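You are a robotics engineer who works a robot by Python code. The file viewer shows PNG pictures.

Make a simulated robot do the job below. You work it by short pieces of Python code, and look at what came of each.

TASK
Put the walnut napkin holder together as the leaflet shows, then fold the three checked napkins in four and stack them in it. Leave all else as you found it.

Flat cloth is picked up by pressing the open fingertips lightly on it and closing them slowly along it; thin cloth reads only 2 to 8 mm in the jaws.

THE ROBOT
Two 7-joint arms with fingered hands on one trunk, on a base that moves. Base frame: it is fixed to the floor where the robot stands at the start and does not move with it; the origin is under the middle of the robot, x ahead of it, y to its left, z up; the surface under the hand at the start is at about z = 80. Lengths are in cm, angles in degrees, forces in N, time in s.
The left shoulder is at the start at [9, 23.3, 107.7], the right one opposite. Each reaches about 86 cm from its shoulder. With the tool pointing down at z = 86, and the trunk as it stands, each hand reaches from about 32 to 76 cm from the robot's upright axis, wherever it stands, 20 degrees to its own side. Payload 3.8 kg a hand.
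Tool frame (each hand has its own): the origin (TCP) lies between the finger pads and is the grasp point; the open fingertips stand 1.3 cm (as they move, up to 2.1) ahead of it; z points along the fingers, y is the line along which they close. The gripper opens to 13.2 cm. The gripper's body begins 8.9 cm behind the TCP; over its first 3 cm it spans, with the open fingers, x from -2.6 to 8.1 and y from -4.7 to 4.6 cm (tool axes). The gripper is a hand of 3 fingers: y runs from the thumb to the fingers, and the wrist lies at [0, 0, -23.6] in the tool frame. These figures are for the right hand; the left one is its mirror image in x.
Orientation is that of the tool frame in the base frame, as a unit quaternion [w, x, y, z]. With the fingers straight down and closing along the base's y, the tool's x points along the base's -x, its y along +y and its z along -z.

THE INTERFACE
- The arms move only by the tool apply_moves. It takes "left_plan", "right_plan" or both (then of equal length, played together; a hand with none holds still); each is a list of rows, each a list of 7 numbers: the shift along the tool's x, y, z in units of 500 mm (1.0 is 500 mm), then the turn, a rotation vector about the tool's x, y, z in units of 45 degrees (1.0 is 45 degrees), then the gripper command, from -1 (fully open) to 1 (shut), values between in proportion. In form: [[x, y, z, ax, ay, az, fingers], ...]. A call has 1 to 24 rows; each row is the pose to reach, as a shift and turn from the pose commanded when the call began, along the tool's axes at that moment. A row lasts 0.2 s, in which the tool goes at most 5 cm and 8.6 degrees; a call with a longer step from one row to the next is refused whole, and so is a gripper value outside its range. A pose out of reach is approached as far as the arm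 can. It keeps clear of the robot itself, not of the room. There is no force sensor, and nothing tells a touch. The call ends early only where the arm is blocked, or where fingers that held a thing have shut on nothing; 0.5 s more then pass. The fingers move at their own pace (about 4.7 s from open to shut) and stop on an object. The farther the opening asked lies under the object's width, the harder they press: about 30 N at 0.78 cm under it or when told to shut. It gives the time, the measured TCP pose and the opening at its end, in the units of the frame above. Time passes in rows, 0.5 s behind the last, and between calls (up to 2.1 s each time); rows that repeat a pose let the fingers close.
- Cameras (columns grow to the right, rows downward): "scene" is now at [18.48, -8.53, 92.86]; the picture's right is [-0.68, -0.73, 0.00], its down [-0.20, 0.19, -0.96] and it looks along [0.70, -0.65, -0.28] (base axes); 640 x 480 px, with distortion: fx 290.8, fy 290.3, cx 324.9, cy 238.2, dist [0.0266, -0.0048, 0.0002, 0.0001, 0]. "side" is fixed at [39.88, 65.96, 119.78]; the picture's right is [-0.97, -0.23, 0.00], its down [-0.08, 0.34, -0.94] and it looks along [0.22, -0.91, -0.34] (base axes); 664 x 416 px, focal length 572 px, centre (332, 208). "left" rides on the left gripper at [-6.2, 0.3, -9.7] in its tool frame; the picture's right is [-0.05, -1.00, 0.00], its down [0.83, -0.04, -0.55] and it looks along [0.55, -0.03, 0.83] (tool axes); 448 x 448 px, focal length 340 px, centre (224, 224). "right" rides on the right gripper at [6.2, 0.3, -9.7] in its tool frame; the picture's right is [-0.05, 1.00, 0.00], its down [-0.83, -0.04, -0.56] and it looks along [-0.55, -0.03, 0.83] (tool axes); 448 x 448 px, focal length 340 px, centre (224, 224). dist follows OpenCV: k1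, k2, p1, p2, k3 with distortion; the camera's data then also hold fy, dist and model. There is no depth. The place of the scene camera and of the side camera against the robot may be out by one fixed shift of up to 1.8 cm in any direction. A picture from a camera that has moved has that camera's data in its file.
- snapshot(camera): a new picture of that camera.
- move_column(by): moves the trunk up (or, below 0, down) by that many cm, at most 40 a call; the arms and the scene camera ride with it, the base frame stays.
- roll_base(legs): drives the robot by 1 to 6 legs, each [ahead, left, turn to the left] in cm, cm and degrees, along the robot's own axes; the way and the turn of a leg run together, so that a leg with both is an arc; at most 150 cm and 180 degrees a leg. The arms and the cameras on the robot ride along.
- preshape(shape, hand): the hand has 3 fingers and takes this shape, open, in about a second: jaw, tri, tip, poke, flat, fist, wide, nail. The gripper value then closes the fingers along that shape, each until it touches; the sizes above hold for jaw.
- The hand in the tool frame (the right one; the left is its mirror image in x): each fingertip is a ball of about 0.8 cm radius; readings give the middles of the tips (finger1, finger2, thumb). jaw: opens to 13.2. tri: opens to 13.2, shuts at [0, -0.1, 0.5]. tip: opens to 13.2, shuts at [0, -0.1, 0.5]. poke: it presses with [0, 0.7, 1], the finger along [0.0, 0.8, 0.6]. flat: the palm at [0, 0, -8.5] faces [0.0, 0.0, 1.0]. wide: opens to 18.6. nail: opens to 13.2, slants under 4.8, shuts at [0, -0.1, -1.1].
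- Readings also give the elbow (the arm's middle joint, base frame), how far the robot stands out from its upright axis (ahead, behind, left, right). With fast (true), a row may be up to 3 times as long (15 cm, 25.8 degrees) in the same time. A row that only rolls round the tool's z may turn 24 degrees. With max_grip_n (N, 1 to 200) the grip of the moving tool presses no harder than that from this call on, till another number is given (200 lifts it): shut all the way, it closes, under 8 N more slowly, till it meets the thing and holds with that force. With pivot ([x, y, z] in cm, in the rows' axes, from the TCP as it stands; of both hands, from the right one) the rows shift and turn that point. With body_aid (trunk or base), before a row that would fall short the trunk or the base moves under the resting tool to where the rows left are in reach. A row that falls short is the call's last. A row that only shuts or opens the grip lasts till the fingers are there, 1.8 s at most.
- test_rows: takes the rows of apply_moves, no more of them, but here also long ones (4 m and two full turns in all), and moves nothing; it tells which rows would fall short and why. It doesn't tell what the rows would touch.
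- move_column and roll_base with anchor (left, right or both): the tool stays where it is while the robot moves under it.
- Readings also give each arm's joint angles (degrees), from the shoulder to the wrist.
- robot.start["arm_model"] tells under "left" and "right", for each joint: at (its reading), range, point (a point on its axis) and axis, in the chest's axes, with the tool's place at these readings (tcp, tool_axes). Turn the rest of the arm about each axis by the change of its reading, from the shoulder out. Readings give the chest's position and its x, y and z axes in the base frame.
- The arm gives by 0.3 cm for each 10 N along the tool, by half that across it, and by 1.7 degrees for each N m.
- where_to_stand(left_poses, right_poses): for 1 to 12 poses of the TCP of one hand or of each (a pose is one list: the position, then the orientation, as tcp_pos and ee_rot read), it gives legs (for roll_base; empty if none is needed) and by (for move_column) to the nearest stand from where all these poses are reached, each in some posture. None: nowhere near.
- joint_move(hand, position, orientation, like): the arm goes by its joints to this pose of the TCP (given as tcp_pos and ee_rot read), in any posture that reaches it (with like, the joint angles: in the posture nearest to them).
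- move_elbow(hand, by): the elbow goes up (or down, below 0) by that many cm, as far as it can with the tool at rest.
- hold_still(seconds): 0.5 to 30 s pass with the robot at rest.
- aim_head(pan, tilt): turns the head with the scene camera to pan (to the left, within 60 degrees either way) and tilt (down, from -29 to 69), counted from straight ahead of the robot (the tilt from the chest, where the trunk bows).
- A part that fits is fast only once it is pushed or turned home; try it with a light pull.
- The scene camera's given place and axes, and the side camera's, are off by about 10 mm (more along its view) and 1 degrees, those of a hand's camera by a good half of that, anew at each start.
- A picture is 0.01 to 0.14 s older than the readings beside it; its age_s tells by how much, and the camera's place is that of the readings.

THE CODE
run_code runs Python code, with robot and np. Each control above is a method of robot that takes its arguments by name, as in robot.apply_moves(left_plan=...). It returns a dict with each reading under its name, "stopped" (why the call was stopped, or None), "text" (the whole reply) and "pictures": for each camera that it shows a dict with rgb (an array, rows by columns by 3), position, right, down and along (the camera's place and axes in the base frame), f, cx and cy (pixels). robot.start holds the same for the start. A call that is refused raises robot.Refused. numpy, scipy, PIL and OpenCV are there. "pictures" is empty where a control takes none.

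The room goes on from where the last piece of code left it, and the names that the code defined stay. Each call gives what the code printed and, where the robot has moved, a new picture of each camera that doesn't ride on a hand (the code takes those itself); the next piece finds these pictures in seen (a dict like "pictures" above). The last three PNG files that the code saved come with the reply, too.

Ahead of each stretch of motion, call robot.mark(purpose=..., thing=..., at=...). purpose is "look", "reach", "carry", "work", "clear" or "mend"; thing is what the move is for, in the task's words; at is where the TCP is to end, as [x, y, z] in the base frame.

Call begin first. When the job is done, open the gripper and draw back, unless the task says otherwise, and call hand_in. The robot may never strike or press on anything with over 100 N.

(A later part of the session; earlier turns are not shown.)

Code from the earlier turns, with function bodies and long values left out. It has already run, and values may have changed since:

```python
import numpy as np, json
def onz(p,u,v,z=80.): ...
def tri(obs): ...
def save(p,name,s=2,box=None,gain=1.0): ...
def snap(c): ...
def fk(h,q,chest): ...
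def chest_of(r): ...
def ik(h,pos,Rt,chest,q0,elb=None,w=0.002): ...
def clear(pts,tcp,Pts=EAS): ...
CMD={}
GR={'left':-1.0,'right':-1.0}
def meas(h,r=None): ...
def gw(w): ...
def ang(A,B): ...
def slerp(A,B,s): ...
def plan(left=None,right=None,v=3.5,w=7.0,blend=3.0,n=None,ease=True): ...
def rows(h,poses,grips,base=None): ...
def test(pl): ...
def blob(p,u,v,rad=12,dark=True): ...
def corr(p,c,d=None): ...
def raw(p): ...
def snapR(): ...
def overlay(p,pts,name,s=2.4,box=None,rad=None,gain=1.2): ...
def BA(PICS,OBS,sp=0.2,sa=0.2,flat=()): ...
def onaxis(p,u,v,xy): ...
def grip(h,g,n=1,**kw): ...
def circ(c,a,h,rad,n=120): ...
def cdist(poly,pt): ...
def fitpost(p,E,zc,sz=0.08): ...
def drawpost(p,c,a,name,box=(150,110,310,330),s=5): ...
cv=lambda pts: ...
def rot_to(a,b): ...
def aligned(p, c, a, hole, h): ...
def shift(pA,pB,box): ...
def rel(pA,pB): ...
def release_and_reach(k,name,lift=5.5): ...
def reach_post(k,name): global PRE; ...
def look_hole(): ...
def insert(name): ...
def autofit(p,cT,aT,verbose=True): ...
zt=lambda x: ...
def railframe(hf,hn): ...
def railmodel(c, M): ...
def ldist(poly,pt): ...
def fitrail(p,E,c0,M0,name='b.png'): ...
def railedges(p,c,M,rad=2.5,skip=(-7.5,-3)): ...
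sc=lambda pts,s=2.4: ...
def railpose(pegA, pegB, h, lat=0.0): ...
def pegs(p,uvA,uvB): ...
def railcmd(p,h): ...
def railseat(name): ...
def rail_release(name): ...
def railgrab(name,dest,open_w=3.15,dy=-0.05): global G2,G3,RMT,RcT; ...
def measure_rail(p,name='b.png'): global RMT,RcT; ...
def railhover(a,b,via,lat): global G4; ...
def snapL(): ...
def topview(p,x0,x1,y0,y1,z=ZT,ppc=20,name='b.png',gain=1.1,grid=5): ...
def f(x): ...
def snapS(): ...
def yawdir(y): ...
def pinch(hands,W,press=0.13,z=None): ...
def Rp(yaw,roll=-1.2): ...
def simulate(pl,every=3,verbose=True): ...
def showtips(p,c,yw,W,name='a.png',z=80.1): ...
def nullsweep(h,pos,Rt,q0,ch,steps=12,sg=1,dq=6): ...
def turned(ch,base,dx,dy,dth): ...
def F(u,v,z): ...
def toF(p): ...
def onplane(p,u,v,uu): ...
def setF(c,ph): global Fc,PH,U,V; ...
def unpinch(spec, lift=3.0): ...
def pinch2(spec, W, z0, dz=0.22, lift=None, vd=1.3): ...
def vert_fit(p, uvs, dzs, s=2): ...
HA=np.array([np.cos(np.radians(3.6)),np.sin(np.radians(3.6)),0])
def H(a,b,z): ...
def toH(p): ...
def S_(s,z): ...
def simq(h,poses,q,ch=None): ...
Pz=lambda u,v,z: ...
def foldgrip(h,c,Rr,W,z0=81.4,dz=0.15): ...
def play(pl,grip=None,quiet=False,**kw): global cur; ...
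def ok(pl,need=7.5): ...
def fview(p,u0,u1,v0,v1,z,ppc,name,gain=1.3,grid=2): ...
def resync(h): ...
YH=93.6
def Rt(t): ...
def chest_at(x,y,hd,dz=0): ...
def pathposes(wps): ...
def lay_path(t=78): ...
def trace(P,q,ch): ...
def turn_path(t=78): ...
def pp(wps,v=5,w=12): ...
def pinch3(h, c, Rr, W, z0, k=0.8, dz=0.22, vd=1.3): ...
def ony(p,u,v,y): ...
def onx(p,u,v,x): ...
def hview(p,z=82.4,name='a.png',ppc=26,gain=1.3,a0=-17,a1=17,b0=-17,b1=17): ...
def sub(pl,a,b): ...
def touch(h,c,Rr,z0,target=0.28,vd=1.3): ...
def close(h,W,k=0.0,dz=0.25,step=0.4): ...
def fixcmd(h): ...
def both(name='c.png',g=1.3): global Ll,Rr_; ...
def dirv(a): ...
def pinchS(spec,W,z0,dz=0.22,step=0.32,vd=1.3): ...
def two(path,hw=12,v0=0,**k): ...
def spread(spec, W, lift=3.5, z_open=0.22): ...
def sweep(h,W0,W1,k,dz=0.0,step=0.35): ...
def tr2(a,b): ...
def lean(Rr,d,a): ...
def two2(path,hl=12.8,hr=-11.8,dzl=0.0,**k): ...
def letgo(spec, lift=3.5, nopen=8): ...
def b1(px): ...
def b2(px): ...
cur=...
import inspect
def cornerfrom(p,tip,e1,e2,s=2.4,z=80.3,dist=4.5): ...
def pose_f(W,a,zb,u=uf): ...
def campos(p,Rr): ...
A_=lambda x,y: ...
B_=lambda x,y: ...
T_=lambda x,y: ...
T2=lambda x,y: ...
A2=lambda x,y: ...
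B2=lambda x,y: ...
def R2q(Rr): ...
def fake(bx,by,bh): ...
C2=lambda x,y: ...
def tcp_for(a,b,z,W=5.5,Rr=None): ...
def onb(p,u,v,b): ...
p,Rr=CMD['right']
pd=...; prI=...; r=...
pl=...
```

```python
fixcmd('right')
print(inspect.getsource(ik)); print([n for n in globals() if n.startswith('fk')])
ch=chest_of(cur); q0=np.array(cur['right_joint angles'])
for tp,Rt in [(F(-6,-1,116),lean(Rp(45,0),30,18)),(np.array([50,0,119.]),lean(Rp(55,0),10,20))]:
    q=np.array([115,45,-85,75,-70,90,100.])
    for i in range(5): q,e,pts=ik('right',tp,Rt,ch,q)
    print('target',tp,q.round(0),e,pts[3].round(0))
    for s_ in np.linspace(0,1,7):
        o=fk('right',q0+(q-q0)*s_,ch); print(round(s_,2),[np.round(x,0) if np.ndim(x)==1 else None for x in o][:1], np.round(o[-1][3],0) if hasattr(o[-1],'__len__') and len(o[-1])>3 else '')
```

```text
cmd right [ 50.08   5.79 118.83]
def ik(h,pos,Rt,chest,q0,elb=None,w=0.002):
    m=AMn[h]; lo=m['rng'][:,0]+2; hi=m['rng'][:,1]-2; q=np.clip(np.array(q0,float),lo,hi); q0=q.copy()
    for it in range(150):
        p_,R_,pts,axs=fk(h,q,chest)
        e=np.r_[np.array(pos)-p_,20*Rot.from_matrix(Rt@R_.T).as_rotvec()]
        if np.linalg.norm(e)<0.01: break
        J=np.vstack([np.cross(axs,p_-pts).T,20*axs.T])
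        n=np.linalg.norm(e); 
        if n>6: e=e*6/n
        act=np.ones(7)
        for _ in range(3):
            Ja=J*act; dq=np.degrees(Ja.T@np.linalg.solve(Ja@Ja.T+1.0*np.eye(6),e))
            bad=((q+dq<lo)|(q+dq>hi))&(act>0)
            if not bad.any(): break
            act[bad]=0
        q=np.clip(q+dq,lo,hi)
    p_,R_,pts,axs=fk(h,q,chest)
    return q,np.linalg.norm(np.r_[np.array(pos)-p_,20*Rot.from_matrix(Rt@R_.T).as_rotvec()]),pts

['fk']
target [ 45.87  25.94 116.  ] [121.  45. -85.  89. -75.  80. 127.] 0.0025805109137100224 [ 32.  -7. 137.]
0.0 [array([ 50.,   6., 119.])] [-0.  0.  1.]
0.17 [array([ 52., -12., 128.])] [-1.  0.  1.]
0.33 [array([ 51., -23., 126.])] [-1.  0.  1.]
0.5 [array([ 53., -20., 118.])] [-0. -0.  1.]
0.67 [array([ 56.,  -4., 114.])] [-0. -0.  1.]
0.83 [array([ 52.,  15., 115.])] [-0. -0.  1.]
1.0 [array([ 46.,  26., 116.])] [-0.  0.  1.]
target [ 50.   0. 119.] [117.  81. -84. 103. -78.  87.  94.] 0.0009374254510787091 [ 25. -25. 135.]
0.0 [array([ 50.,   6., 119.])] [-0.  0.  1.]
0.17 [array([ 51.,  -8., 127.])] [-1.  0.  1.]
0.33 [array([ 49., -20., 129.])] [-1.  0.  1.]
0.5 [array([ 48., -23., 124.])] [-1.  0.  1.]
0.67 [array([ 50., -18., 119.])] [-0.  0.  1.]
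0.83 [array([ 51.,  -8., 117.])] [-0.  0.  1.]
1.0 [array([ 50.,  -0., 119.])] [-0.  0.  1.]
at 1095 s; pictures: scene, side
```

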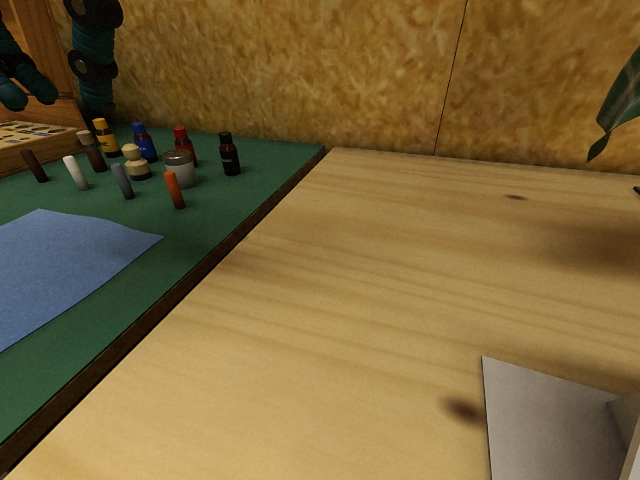

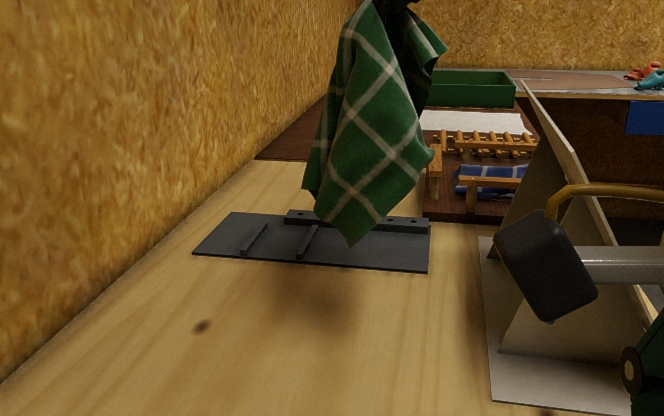

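```python
def qlike(tp,Rt,seed):
    q=np.array(seed,float)
    for i in range(5): q,e,pts=ik('right',tp,Rt,chest_of(cur),q)
    return [float(x) for x in q.round(0)]
tpF,RtF=F(-6,-1,116),lean(Rp(45,0),30,18)
robot.mark(purpose='mend',thing='green napkin: back to the table to fold it anew',at=[float(x) for x in tpF])
done=False
for tp,Rt in [(tpF,RtF),(np.array([50,-14,119.]),lean(Rp(60,0),-10,20))]:
    try:
        cur=robot.joint_move(hand='right',position=[float(x) for x in tp],orientation=R2q(Rt),like=qlike(tp,Rt,[115,60,-85,85,-70,90,100.])); done=True
        CMD['right']=(tp,Rt); print(cur['right_joint angles'],cur['right_gripper_width'],meas('right')[0],cur['stopped'],cur['t']); break
    except robot.Refused as ex: print('refused',ex)
if done and np.linalg.norm(CMD['right'][0]-tpF)>2 and cur['right_joint angles'][0]>0:
    pl=plan(right=[(np.array([50,5,118.]),lean(Rp(52,0),15,20)),(tpF,RtF)],v=3.6)
    if ok(pl,5.5): r=play(pl)
ps=snap('scene'); pd=snap('side'); save(ps,'a.png',2,None,1.5); save(pd,'b.png',2,None,1.5)
```

```text
refused it found no way there; nothing moved
refused it found no way there; nothing moved
at 1095 s; pictures: scene, side, a.png, b.png
```

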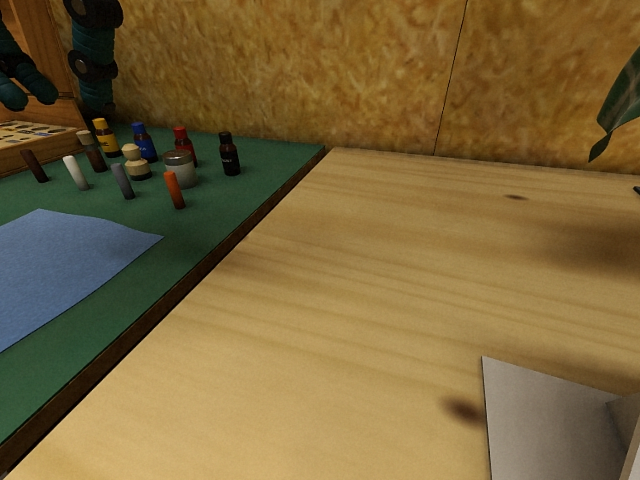

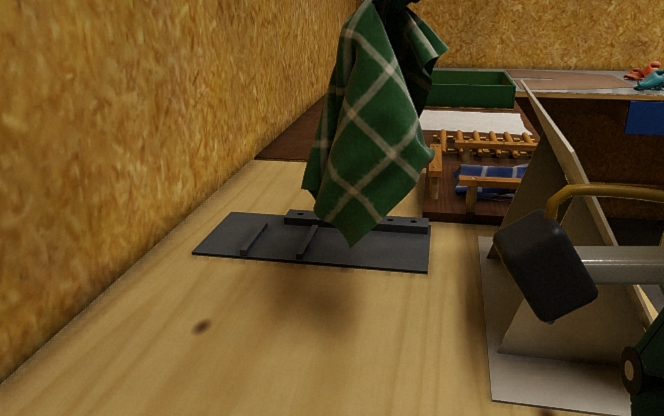

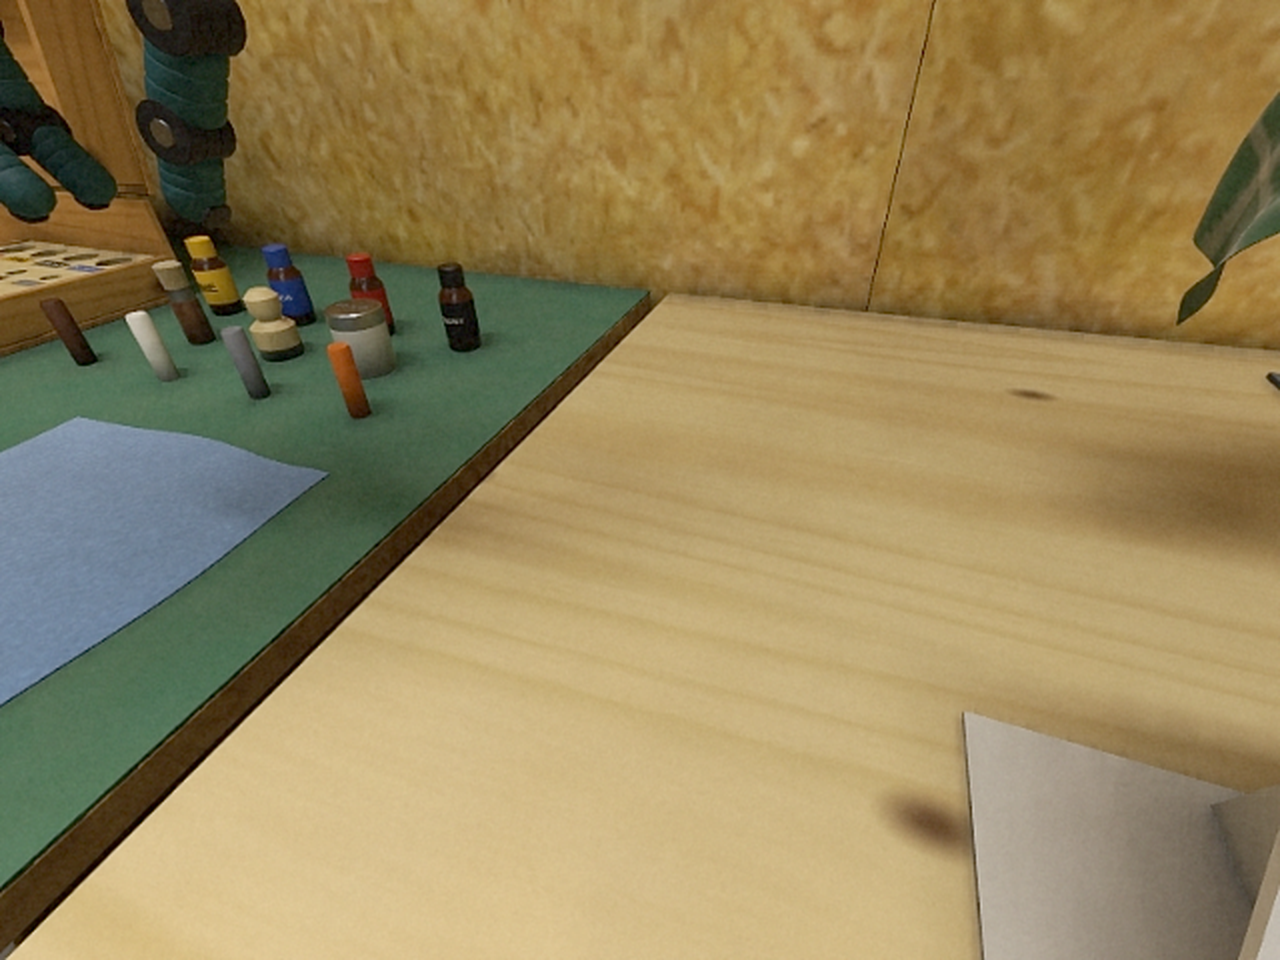

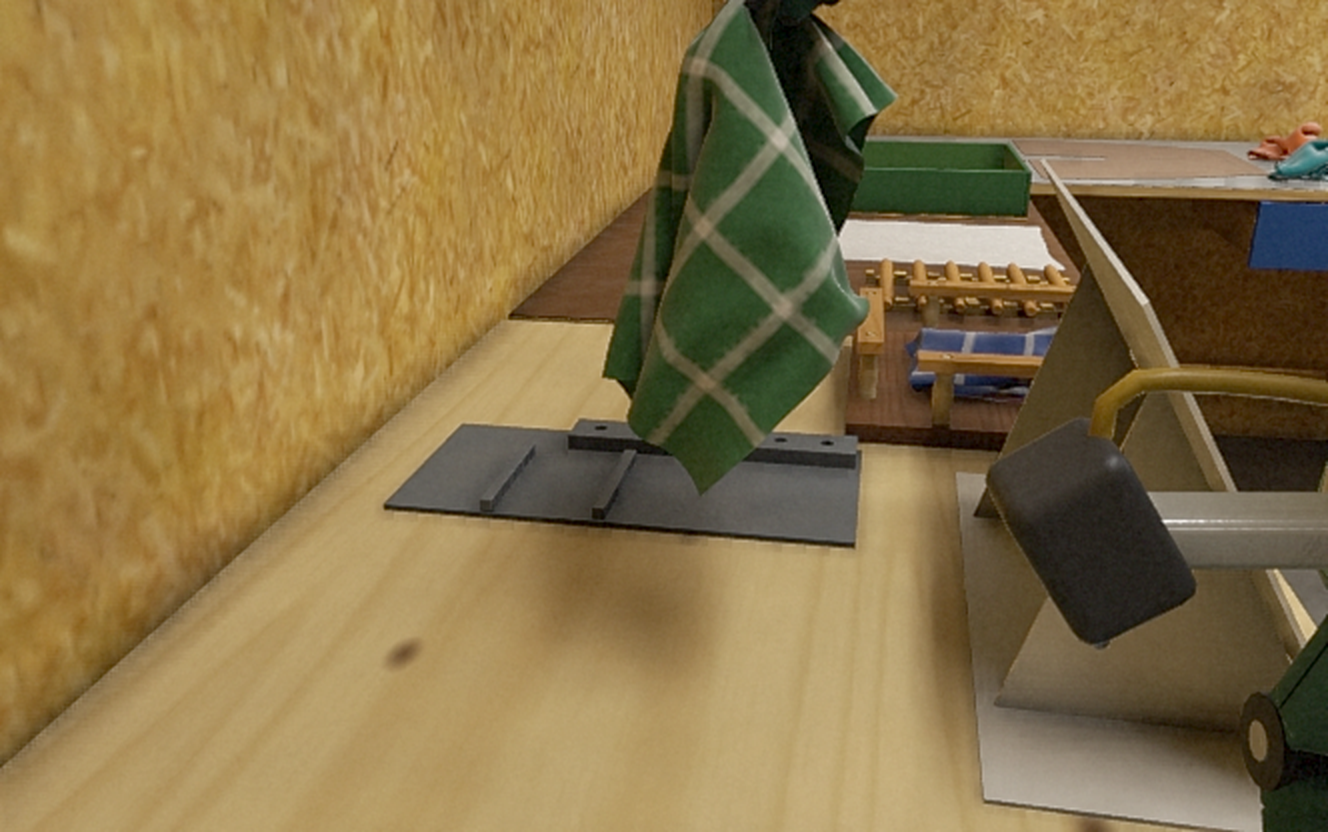

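```python
def ok2(pl,need=5.5,mg=4):
    o=simulate(pl); N=len(next(iter(pl.values()))); idx=np.unique(np.linspace(0,N-1,min(N,24)).round().astype(int))
    t=robot.test_rows(**{h+'_plan':rows(h,[pl[h][i] for i in idx],[GR[h]]*len(idx)) for h in pl})['text']
    good=t.startswith('every row is in reach') and all(min(v[0])>need and v[2]<0.3 and v[1]>=mg for v in o.values())
    if not good: print('NOT OK:',t)
    return good
Y=Rp(45,0)
pl=plan(right=[(np.array([47.5,12,114.5]),lean(Y,60,30)),(np.array([46.5,19.5,110.6]),lean(Y,78,42)),(np.array([46.5,15,106.5]),lean(Y,75,36)),(np.array([47,9,100.]),lean(Y,65,26)),(np.array([47.5,2,92.]),lean(Y,45,15)),(np.array([47.5,0.5,87.5]),lean(Y,35,12))],v=3.0,w=6,blend=1.5); print(len(pl['right']))
print(ok2(pl,6.0,0))
q=np.array(cur['right_joint angles'])
for p,Rr in pl['right']:
    q,e,pts=ik('right',p,Rr,chest_of(cur),q); print(p.round(0),q.round(0),round(e,2),pts[3].round(0),clear(pts,p))
```

```text
18
right end q [-64. 145.  45. 108. -81.  31. 108.] elbow [ 26. -22. 132.] wrist [ 41.  -6. 112.] min clear [24.2 10.4 10.5] margin 2 ik err 3.44
NOT OK: right hand would fall short: row 16, 17, 18 (row 16: joint 1, 2 at its end (1 is at the shoulder); short by 1.8 cm and 2.0 degrees; another posture of the arm reaches the last pose; with body_aid the robot looks for a place from which the rows are in reach)
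right fingertips at the last pose, as now bent (base frame): [[45.8, 0.0, 87.0], [47.6, 1.5, 87.5], [47.3, 0.1, 87.5]]
False
[ 50.   7. 118.] [-59. 145.  90.  92. -73.  80. 105.] 0.21 [ 25. -21. 135.] [np.float64(26.7), np.float64(28.4), np.float64(21.5)]
[ 49.   8. 117.] [-61. 144.  91.  94. -71.  75. 106.] 0.0 [ 25. -22. 134.] [np.float64(26.3), np.float64(27.7), np.float64(20.3)]
[ 48.  10. 116.] [-61. 143.  89.  96. -67.  67. 106.] 0.0 [ 25. -22. 134.] [np.float64(26.3), np.float64(27.4), np.float64(19.1)]
[ 48.  12. 114.] [-62. 142.  86.  99. -63.  60. 105.] 0.0 [ 25. -23. 134.] [np.float64(26.2), np.float64(26.8), np.float64(18.0)]
[ 47.  15. 113.] [-62. 143.  82.  99. -59.  52. 103.] 0.0 [ 25. -22. 134.] [np.float64(25.9), np.float64(25.9), np.float64(17.2)]
[ 47.  17. 112.] [-62. 143.  78. 101. -54.  43. 100.] 0.84 [ 25. -22. 134.] [np.float64(25.8), np.float64(24.4), np.float64(16.5)]
[ 47.  19. 110.] [-62. 143.  74. 104. -49.  35.  96.] 1.61 [ 25. -22. 133.] [np.float64(25.6), np.float64(22.3), np.float64(15.7)]
[ 46.  17. 108.] [-62. 143.  72. 104. -50.  37.  96.] 1.0 [ 25. -22. 133.] [np.float64(25.6), np.float64(21.6), np.float64(15.2)]
[ 47.  14. 106.] [-62. 145.  70. 102. -52.  39.  95.] 0.0 [ 26. -22. 133.] [np.float64(25.3), np.float64(21.1), np.float64(15.0)]
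[ 47.  12. 104.] [-62. 144.  67. 103. -55.  39.  96.] 0.0 [ 26. -22. 133.] [np.float64(25.3), np.float64(20.0), np.float64(14.7)]
[ 47.  11. 102.] [-62. 144.  64. 104. -59.  39.  98.] 0.0 [ 25. -22. 133.] [np.float64(25.3), np.float64(18.8), np.float64(14.4)]
[ 47.   9. 100.] [-62. 145.  61. 104. -62.  39.  99.] 0.0 [ 26. -22. 133.] [np.float64(25.2), np.float64(17.6), np.float64(14.1)]
[47.  7. 97.] [-64. 145.  60. 104. -66.  40. 101.] 0.0 [ 26. -22. 132.] [np.float64(24.6), np.float64(16.4), np.float64(13.8)]
[47.  5. 95.] [-64. 145.  57. 105. -70.  39. 102.] 0.41 [ 26. -22. 132.] [np.float64(24.5), np.float64(15.1), np.float64(13.3)]
[47.  3. 93.] [-64. 145.  53. 106. -73.  38. 103.] 0.96 [ 26. -22. 132.] [np.float64(24.4), np.float64(13.8), np.float64(12.7)]
[48.  1. 90.] [-64. 145.  49. 107. -77.  35. 105.] 1.96 [ 26. -22. 132.] [np.float64(24.3), np.float64(12.1), np.float64(11.7)]
[48.  1. 88.] [-64. 145.  47. 108. -79.  32. 107.] 2.92 [ 26. -22. 132.] [np.float64(24.3), np.float64(10.9), np.float64(10.9)]
[48.  0. 88.] [-64. 145.  45. 108. -81.  31. 108.] 3.44 [ 26. -22. 132.] [np.float64(24.2), np.float64(10.4), np.float64(10.5)]
at 1095 s; pictures: scene, side
```

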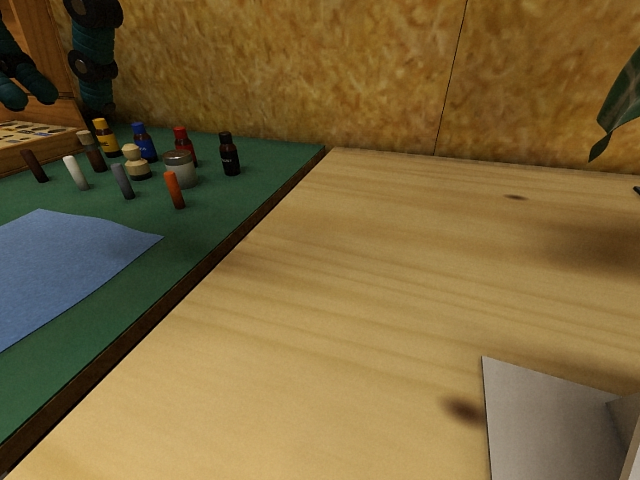

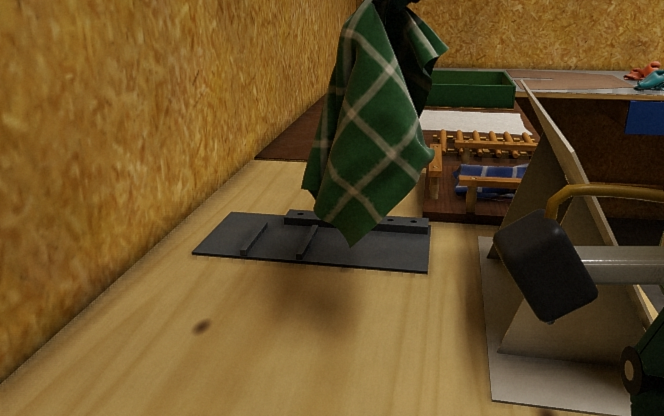

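```python
pl=plan(right=[(np.array([47.5,11.5,114.5]),lean(Y,60,30)),(np.array([46.3,18.3,110.8]),lean(Y,78,42)),(np.array([46.3,14.5,106.5]),lean(Y,75,36)),(np.array([46.3,8,100.]),lean(Y,67,26)),(np.array([45.5,1.5,93.5]),lean(Y,60,18)),(np.array([45,-1.5,90.2]),lean(Y,55,14))],v=3.0,w=6,blend=1.5); print(len(pl['right']))
o=simulate(pl); t=robot.test_rows(right_plan=rows('right',pl['right'],[1.0]*len(pl['right'])))['text']; print(t[:200])
if t.startswith('every row is in reach') and min(o['right'][0])>6:
    robot.mark(purpose='mend',thing='green napkin: lay it on the table, one corner trailing',at=[45.0,-1.5,90.2])
    r=play(pl); print(r['right_fingertips'])
    ps=snap('scene'); pd=snap('side'); save(ps,'a.png',2,None,1.5); save(pd,'b.png',2,None,1.5)
```

```text
17
right end q [-64. 143.  47. 107. -70.  36.  98.] elbow [ 25. -23. 132.] wrist [ 42.  -6. 113.] min clear [24.3 11.6 11.3] margin 2 ik err 0.16
every row is in reach
right fingertips at the last pose, as now bent (base frame): [[43.3, -2.0, 89.7], [45.1, -0.5, 90.3], [44.8, -1.9, 90.2]]
t=1099.7 right at [44.58 -1.71 90.36] err [-0.42 -0.21  0.16] ang 0.3 w 0.2 q [-59.5, 144.4, 42.0, 108.0, -67.7, 33.4, 96.9] elb [25.4, -22.52, 132.8]
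[[1.24, 0.69, 0.44], [-1.21, 0.5, 0.3], [0.02, -0.29, 0.1]]
at 1100 s; pictures: scene, side, a.png, b.png
```

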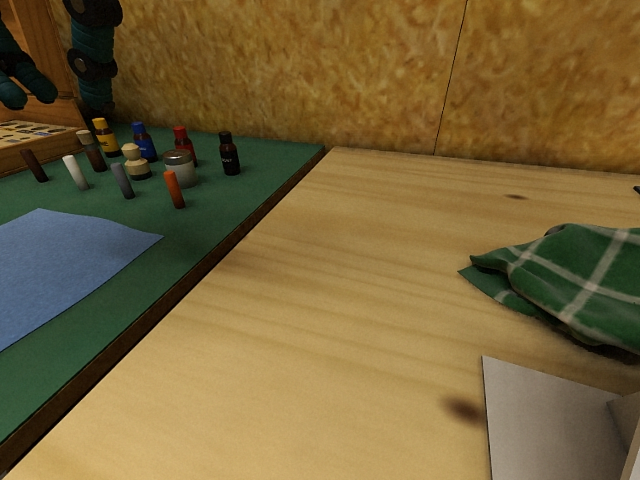

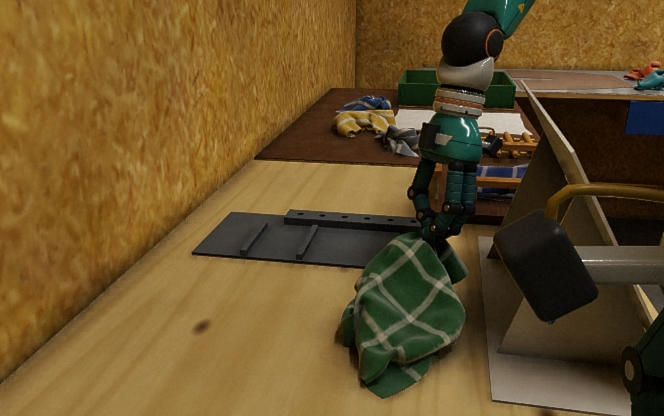

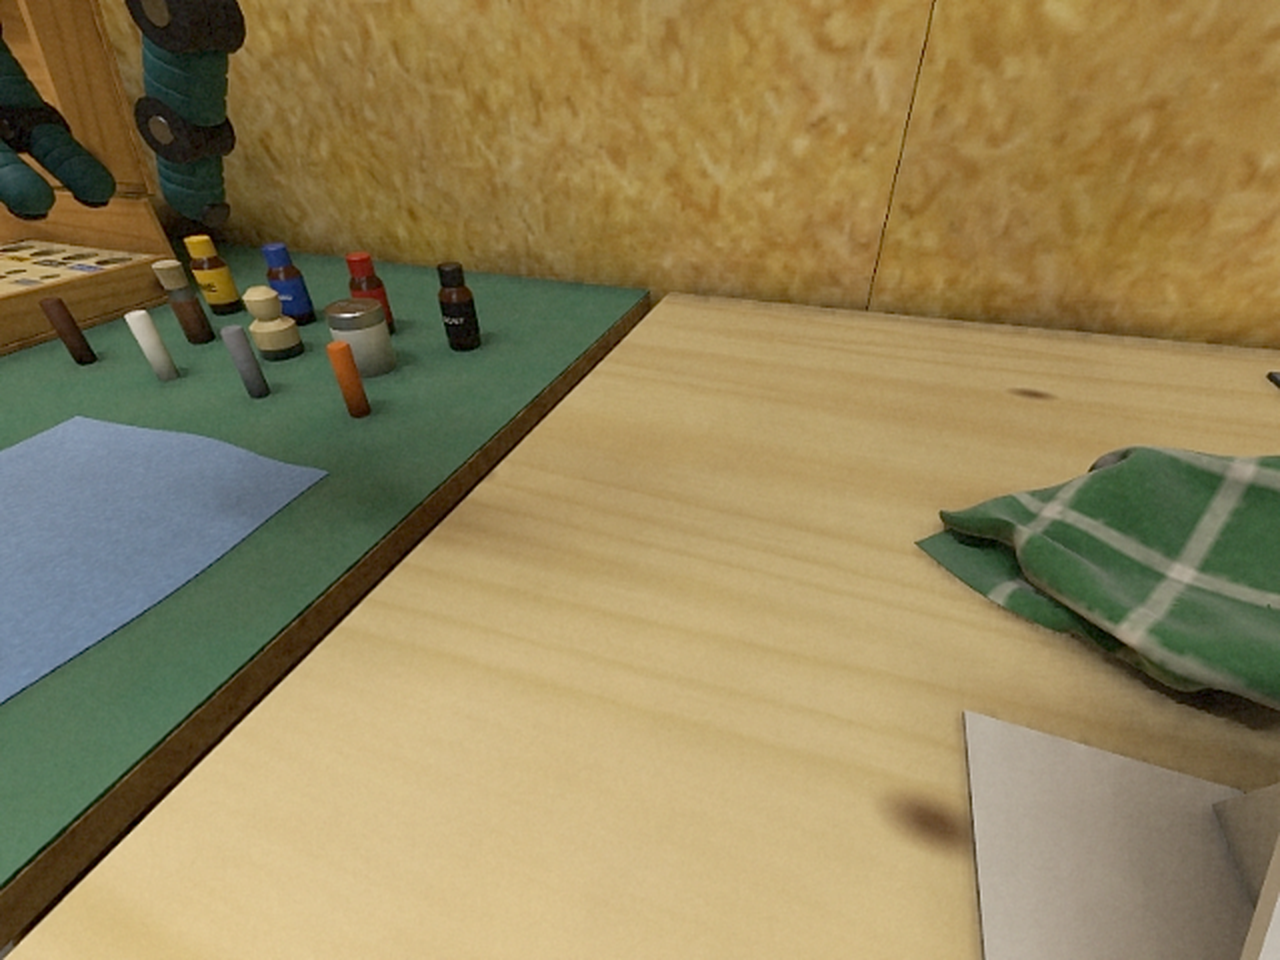

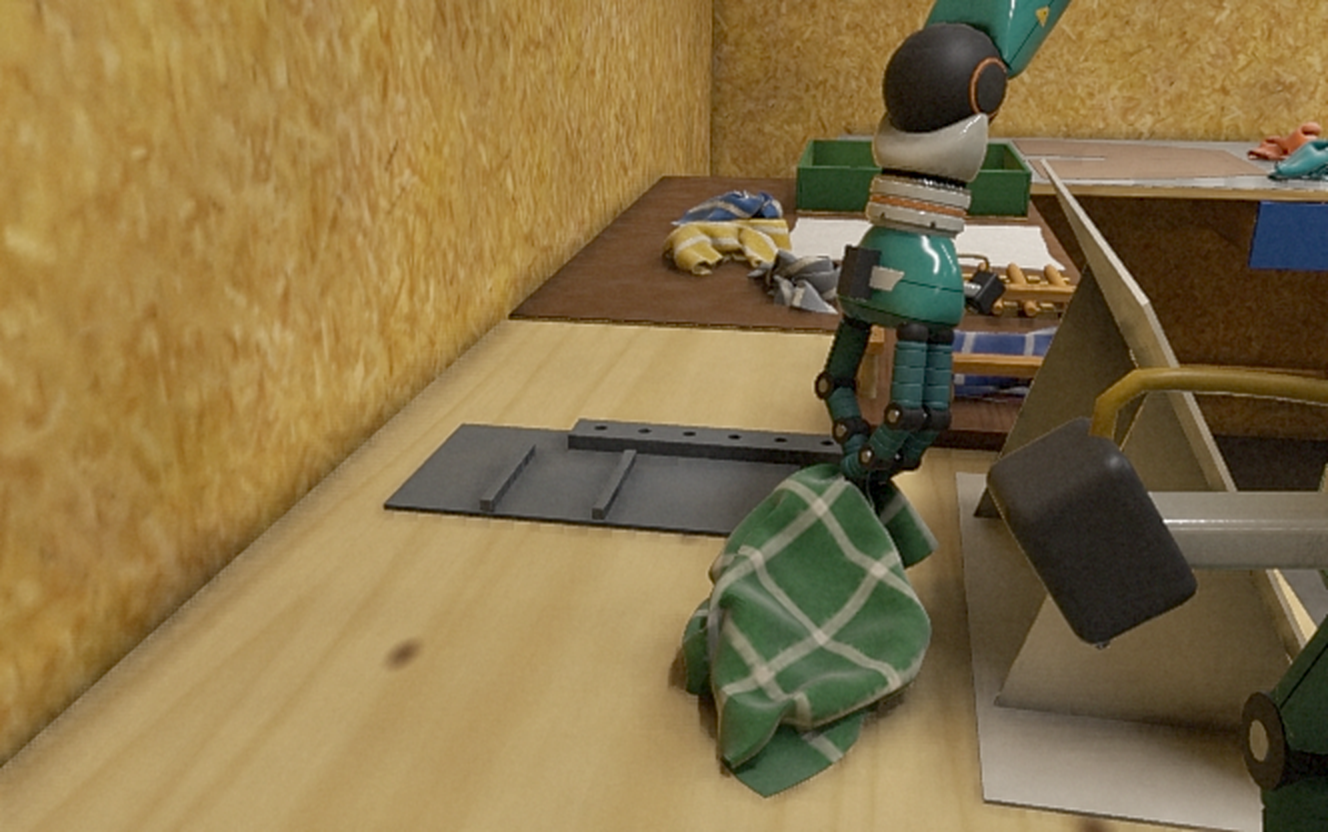

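```python
p,Rr=CMD['right']
P=[(p+[0,0,0.15*i],Rr) for i in range(6)]; old=CMD['right']; CMD['right']=P[-1]
up=plan(right=[(np.array([46,-3,97.]),lean(Y,45,14)),(np.array([48,-8,110.]),lean(Rp(52,0),10,14))],v=3.4)['right']; CMD['right']=old
pl={'right':P+up}
o=simulate(pl); t=robot.test_rows(right_plan=rows('right',pl['right'],[1.0]*len(pl['right'])))['text']; print(t[:200])
if t.startswith('every row is in reach') and min(o['right'][0])>6:
    robot.mark(purpose='clear',thing='green napkin',at=[48.0,-8.0,110.0])
    r=play(pl,{'right':gw(4.2)})
    ps=snap('scene'); pd=snap('side'); pr=snap('right'); save(ps,'a.png',5,(430,190,640,380),1.5); save(pd,'b.png',5,(320,250,500,416),1.5); save(pr,'c.png',2,None,1.4)
```

```text
right end q [-35. 133.  46. 102. -64.  67.  82.] elbow [ 19. -27. 137.] wrist [ 42.  -9. 133.] min clear [24.8 11.7 11.2] margin 2 ik err 0.01
every row is in reach
right fingertips at the last pose, as now bent (base frame): [[46.8, -8.6, 109.5], [48.3, -6.8, 110.0], [48.1, -8.3, 110.1]]
t=1103.7 right at [ 47.62  -8.16 110.2 ] err [-0.38 -0.16  0.2 ] ang 0.37 w 4.3 q [-35.3, 131.9, 46.9, 102.3, -65.0, 68.5, 82.7] elb [18.51, -27.19, 136.7]
at 1104 s; pictures: scene, side, a.png, b.png, c.png
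```

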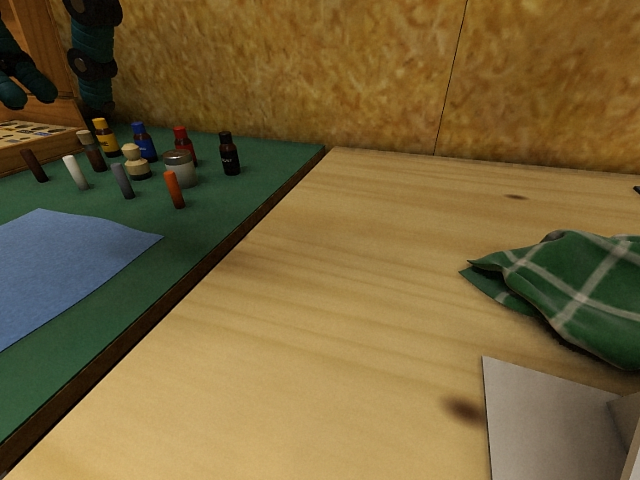

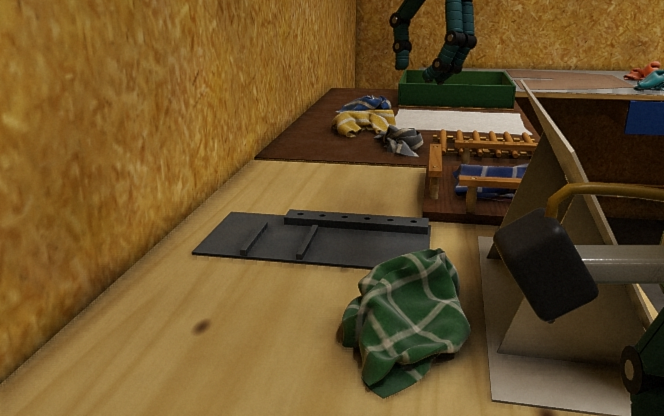

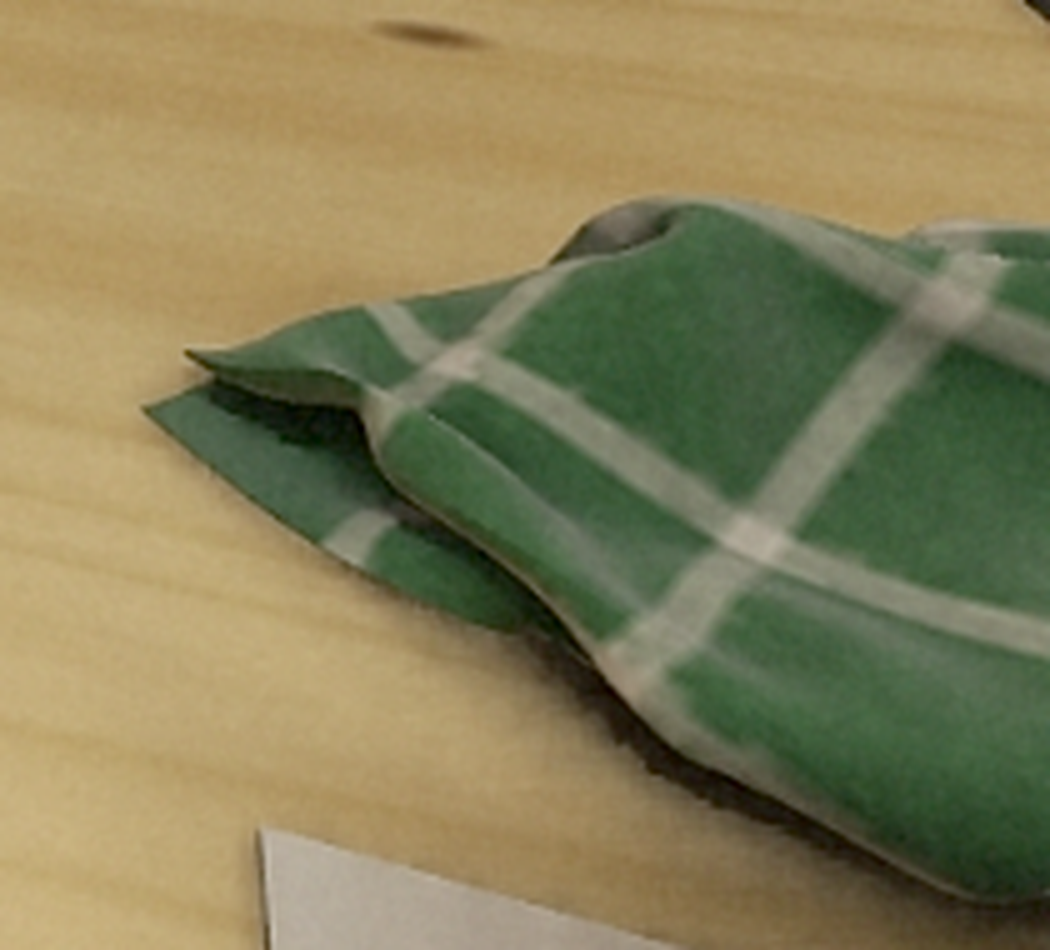

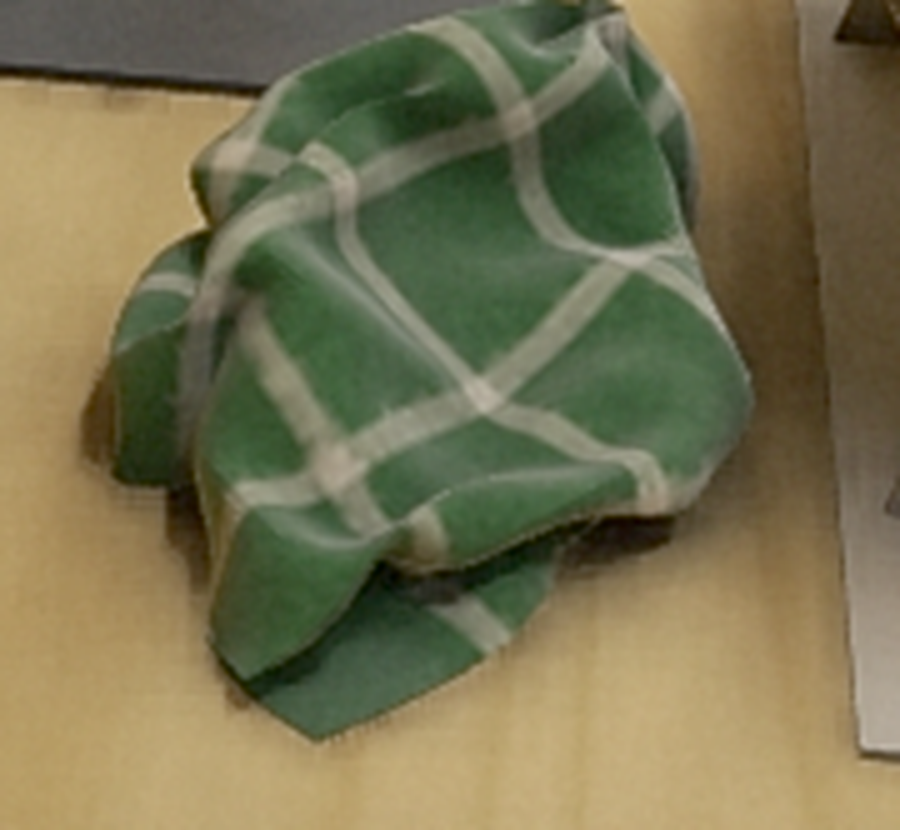

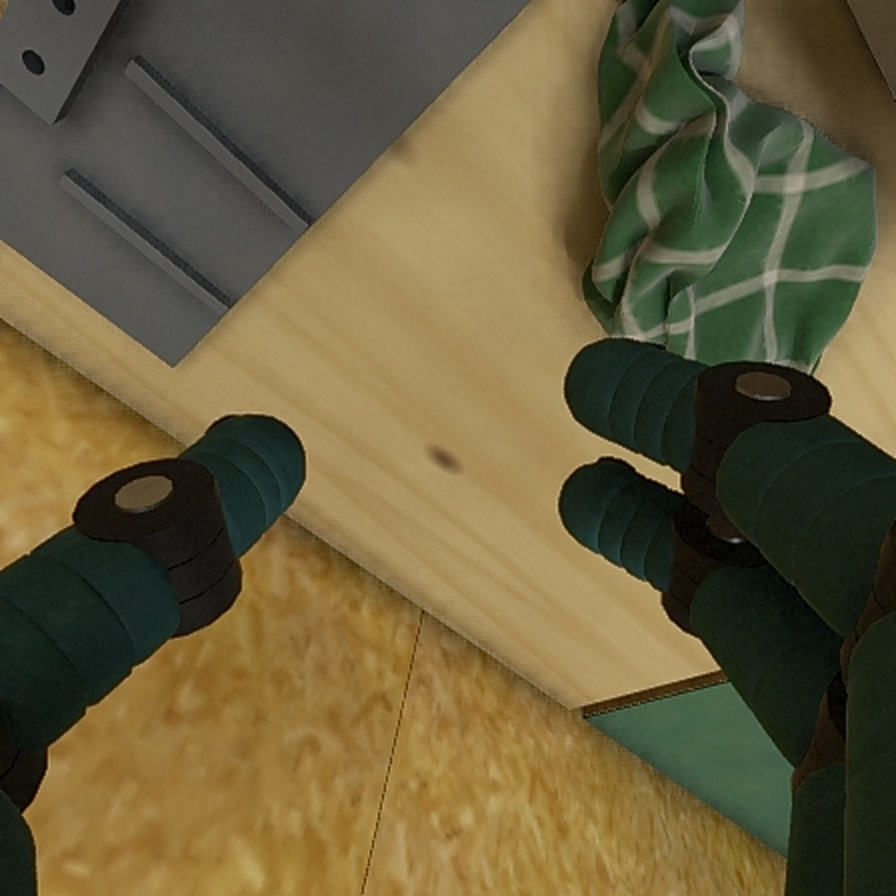

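```python
ch=chest_of(cur); q0=np.array(cur['right_joint angles'])
cands=[(np.array([54,-2,104.]),lean(Rp(70,0),0,5)),(np.array([52,-12,106.]),lean(Rp(70,0),-10,8)),(np.array([50,-22,108.]),lean(Rp(70,0),-20,10))]
for tp,Rt in cands:
    q=np.array(qlike(tp,Rt,[105,60,-85,85,-70,80,70.])); print('target',tp,q)
    out=[]
    for s_ in np.linspace(0,1,9):
        p_,R_,pts,axs=fk('right',q0+(q-q0)*s_,ch); out.append((p_.round(0).tolist(),float(min(clear(pts,p_)))))
    print(out)
for nm,a,b in [('tip',(430+143/5,190+408/5),(320+318/5,250+740/5)),('nose',(430+186/5,190+352/5),(320+243/5,250+678/5))]:
    X,e=tri([(ps,*a),(pd,*b)]); print(nm,X.round(1),e,onz(ps,*a,80.3).round(1))
```

```text
target [ 54.  -2. 104.] [102.  72. -90.  89. -77.  81.  69.]
[([48.0, -8.0, 110.0], 16.6), ([48.0, -16.0, 112.0], 17.8), ([48.0, -21.0, 112.0], 17.4), ([48.0, -23.0, 109.0], 16.8), ([49.0, -21.0, 106.0], 17.0), ([51.0, -16.0, 103.0], 17.5), ([52.0, -11.0, 101.0], 16.2), ([53.0, -5.0, 102.0], 17.6), ([54.0, -2.0, 104.0], 21.1)]
target [ 52. -12. 106.] [102.  87. -90.  96. -79.  82.  62.]
[([48.0, -8.0, 110.0], 16.6), ([48.0, -15.0, 113.0], 17.6), ([48.0, -21.0, 113.0], 17.4), ([48.0, -23.0, 111.0], 16.6), ([48.0, -24.0, 109.0], 16.3), ([49.0, -21.0, 106.0], 16.8), ([50.0, -18.0, 105.0], 17.9), ([51.0, -14.0, 105.0], 19.2), ([52.0, -12.0, 106.0], 20.5)]
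target [ 50. -22. 108.] [101.  99. -90.  96. -80.  84.  50.]
[([48.0, -8.0, 110.0], 16.6), ([48.0, -15.0, 113.0], 17.7), ([48.0, -21.0, 114.0], 17.7), ([47.0, -25.0, 113.0], 17.0), ([47.0, -27.0, 112.0], 16.5), ([47.0, -27.0, 109.0], 16.2), ([48.0, -25.0, 108.0], 16.5), ([49.0, -23.0, 107.0], 17.3), ([50.0, -22.0, 108.0], 18.3)]
tip [45.7 19.4 82.5] [0.1, 0.1] [48.3 19.  80.3]
nose [47.3 18.6 83.1] [0.15, 0.15] [50.9 18.1 80.3]
at 1104 s; pictures: none, as the robot has not moved
```

```python
robot.mark(purpose='mend',thing='right arm back to its usual posture',at=[52.0,-12.0,106.0])
for tp,Rt in cands[1:]:
    try:
        cur=robot.joint_move(hand='right',position=[float(x) for x in tp],orientation=R2q(Rt),like=qlike(tp,Rt,[105,60,-85,85,-70,80,70.]))
        CMD['right']=(tp,Rt); print(cur['right_joint angles'],meas('right')[0],ang(meas('right')[1],Rt),cur['stopped'],cur['t'],cur['right_elbow']); break
    except robot.Refused as ex: print('refused',ex)
fixcmd('right'); fixcmd('left')
```

```text
[99.0, 88.3, -84.3, 97.1, -80.1, 84.1, 62.1] [ 51.8  -12.11 107.5 ] 1.4489335643738201 None 1109.8 [23.9, -29.29, 129.8]
cmd right [ 51.8  -12.04 107.61]
cmd left [ 31.46  50.   100.09]
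at 1110 s; pictures: scene, side
```

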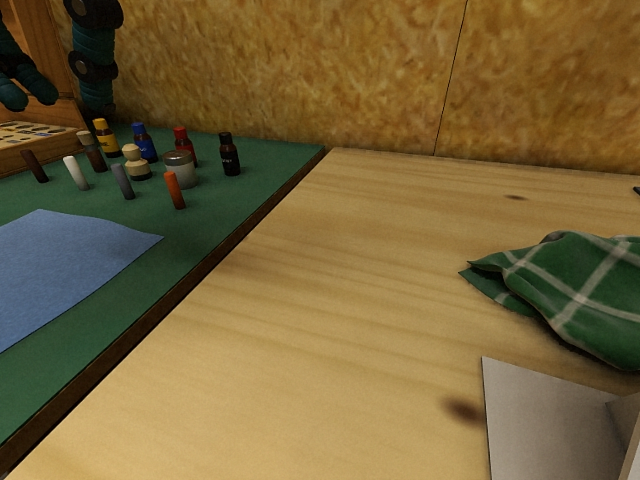

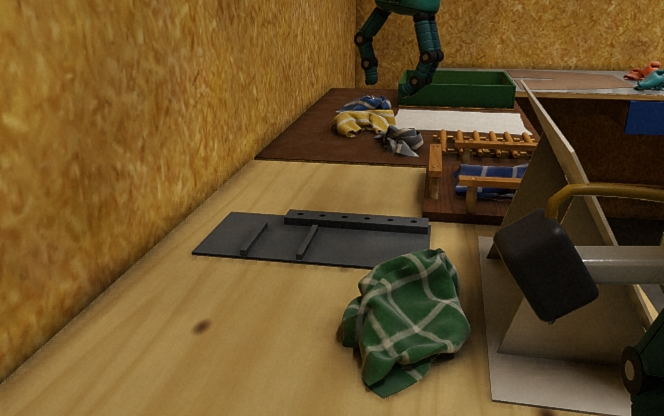

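```python
RLd=lean(Rp(90),-30,4); hov=np.array([47.2,17.5,88.5])
pl=plan(left=[(np.array([41,33,96.]),Rp(50)),(hov,RLd)],v=3.6,w=7.5); print(len(pl['left']))
chk={'left':pl['left']+[(np.array([47.2,16,81.]),RLd)]}
if ok2(chk,5.5):
    robot.mark(purpose='reach',thing='green napkin, first corner',at=[47.2,16.0,81.0])
    r=play(pl)
    pl_=snap('left'); ps=snap('scene'); save(pl_,'a.png',2.4,None,1.3); topview(pl_,36,60,0,26,80.4,36,'b.png',1.3,2)
```

```text
13
left end q [ 89.   1. -86.  44. -91.  71.  48.] elbow [ 25.  36. 113.] wrist [ 46.  17. 105.] min clear [22.1 11.3 15.6] margin 24 ik err 0.0
t=1112.9 left at [47.14 17.54 88.47] err [-0.06  0.04 -0.03] ang 0.26 w 4.1 q [94.5, 9.5, -83.1, 56.4, -88.8, 76.5, 52.8] elb [25.99, 39.9, 117.39]
at 1113 s; pictures: scene, side, a.png, b.png
```

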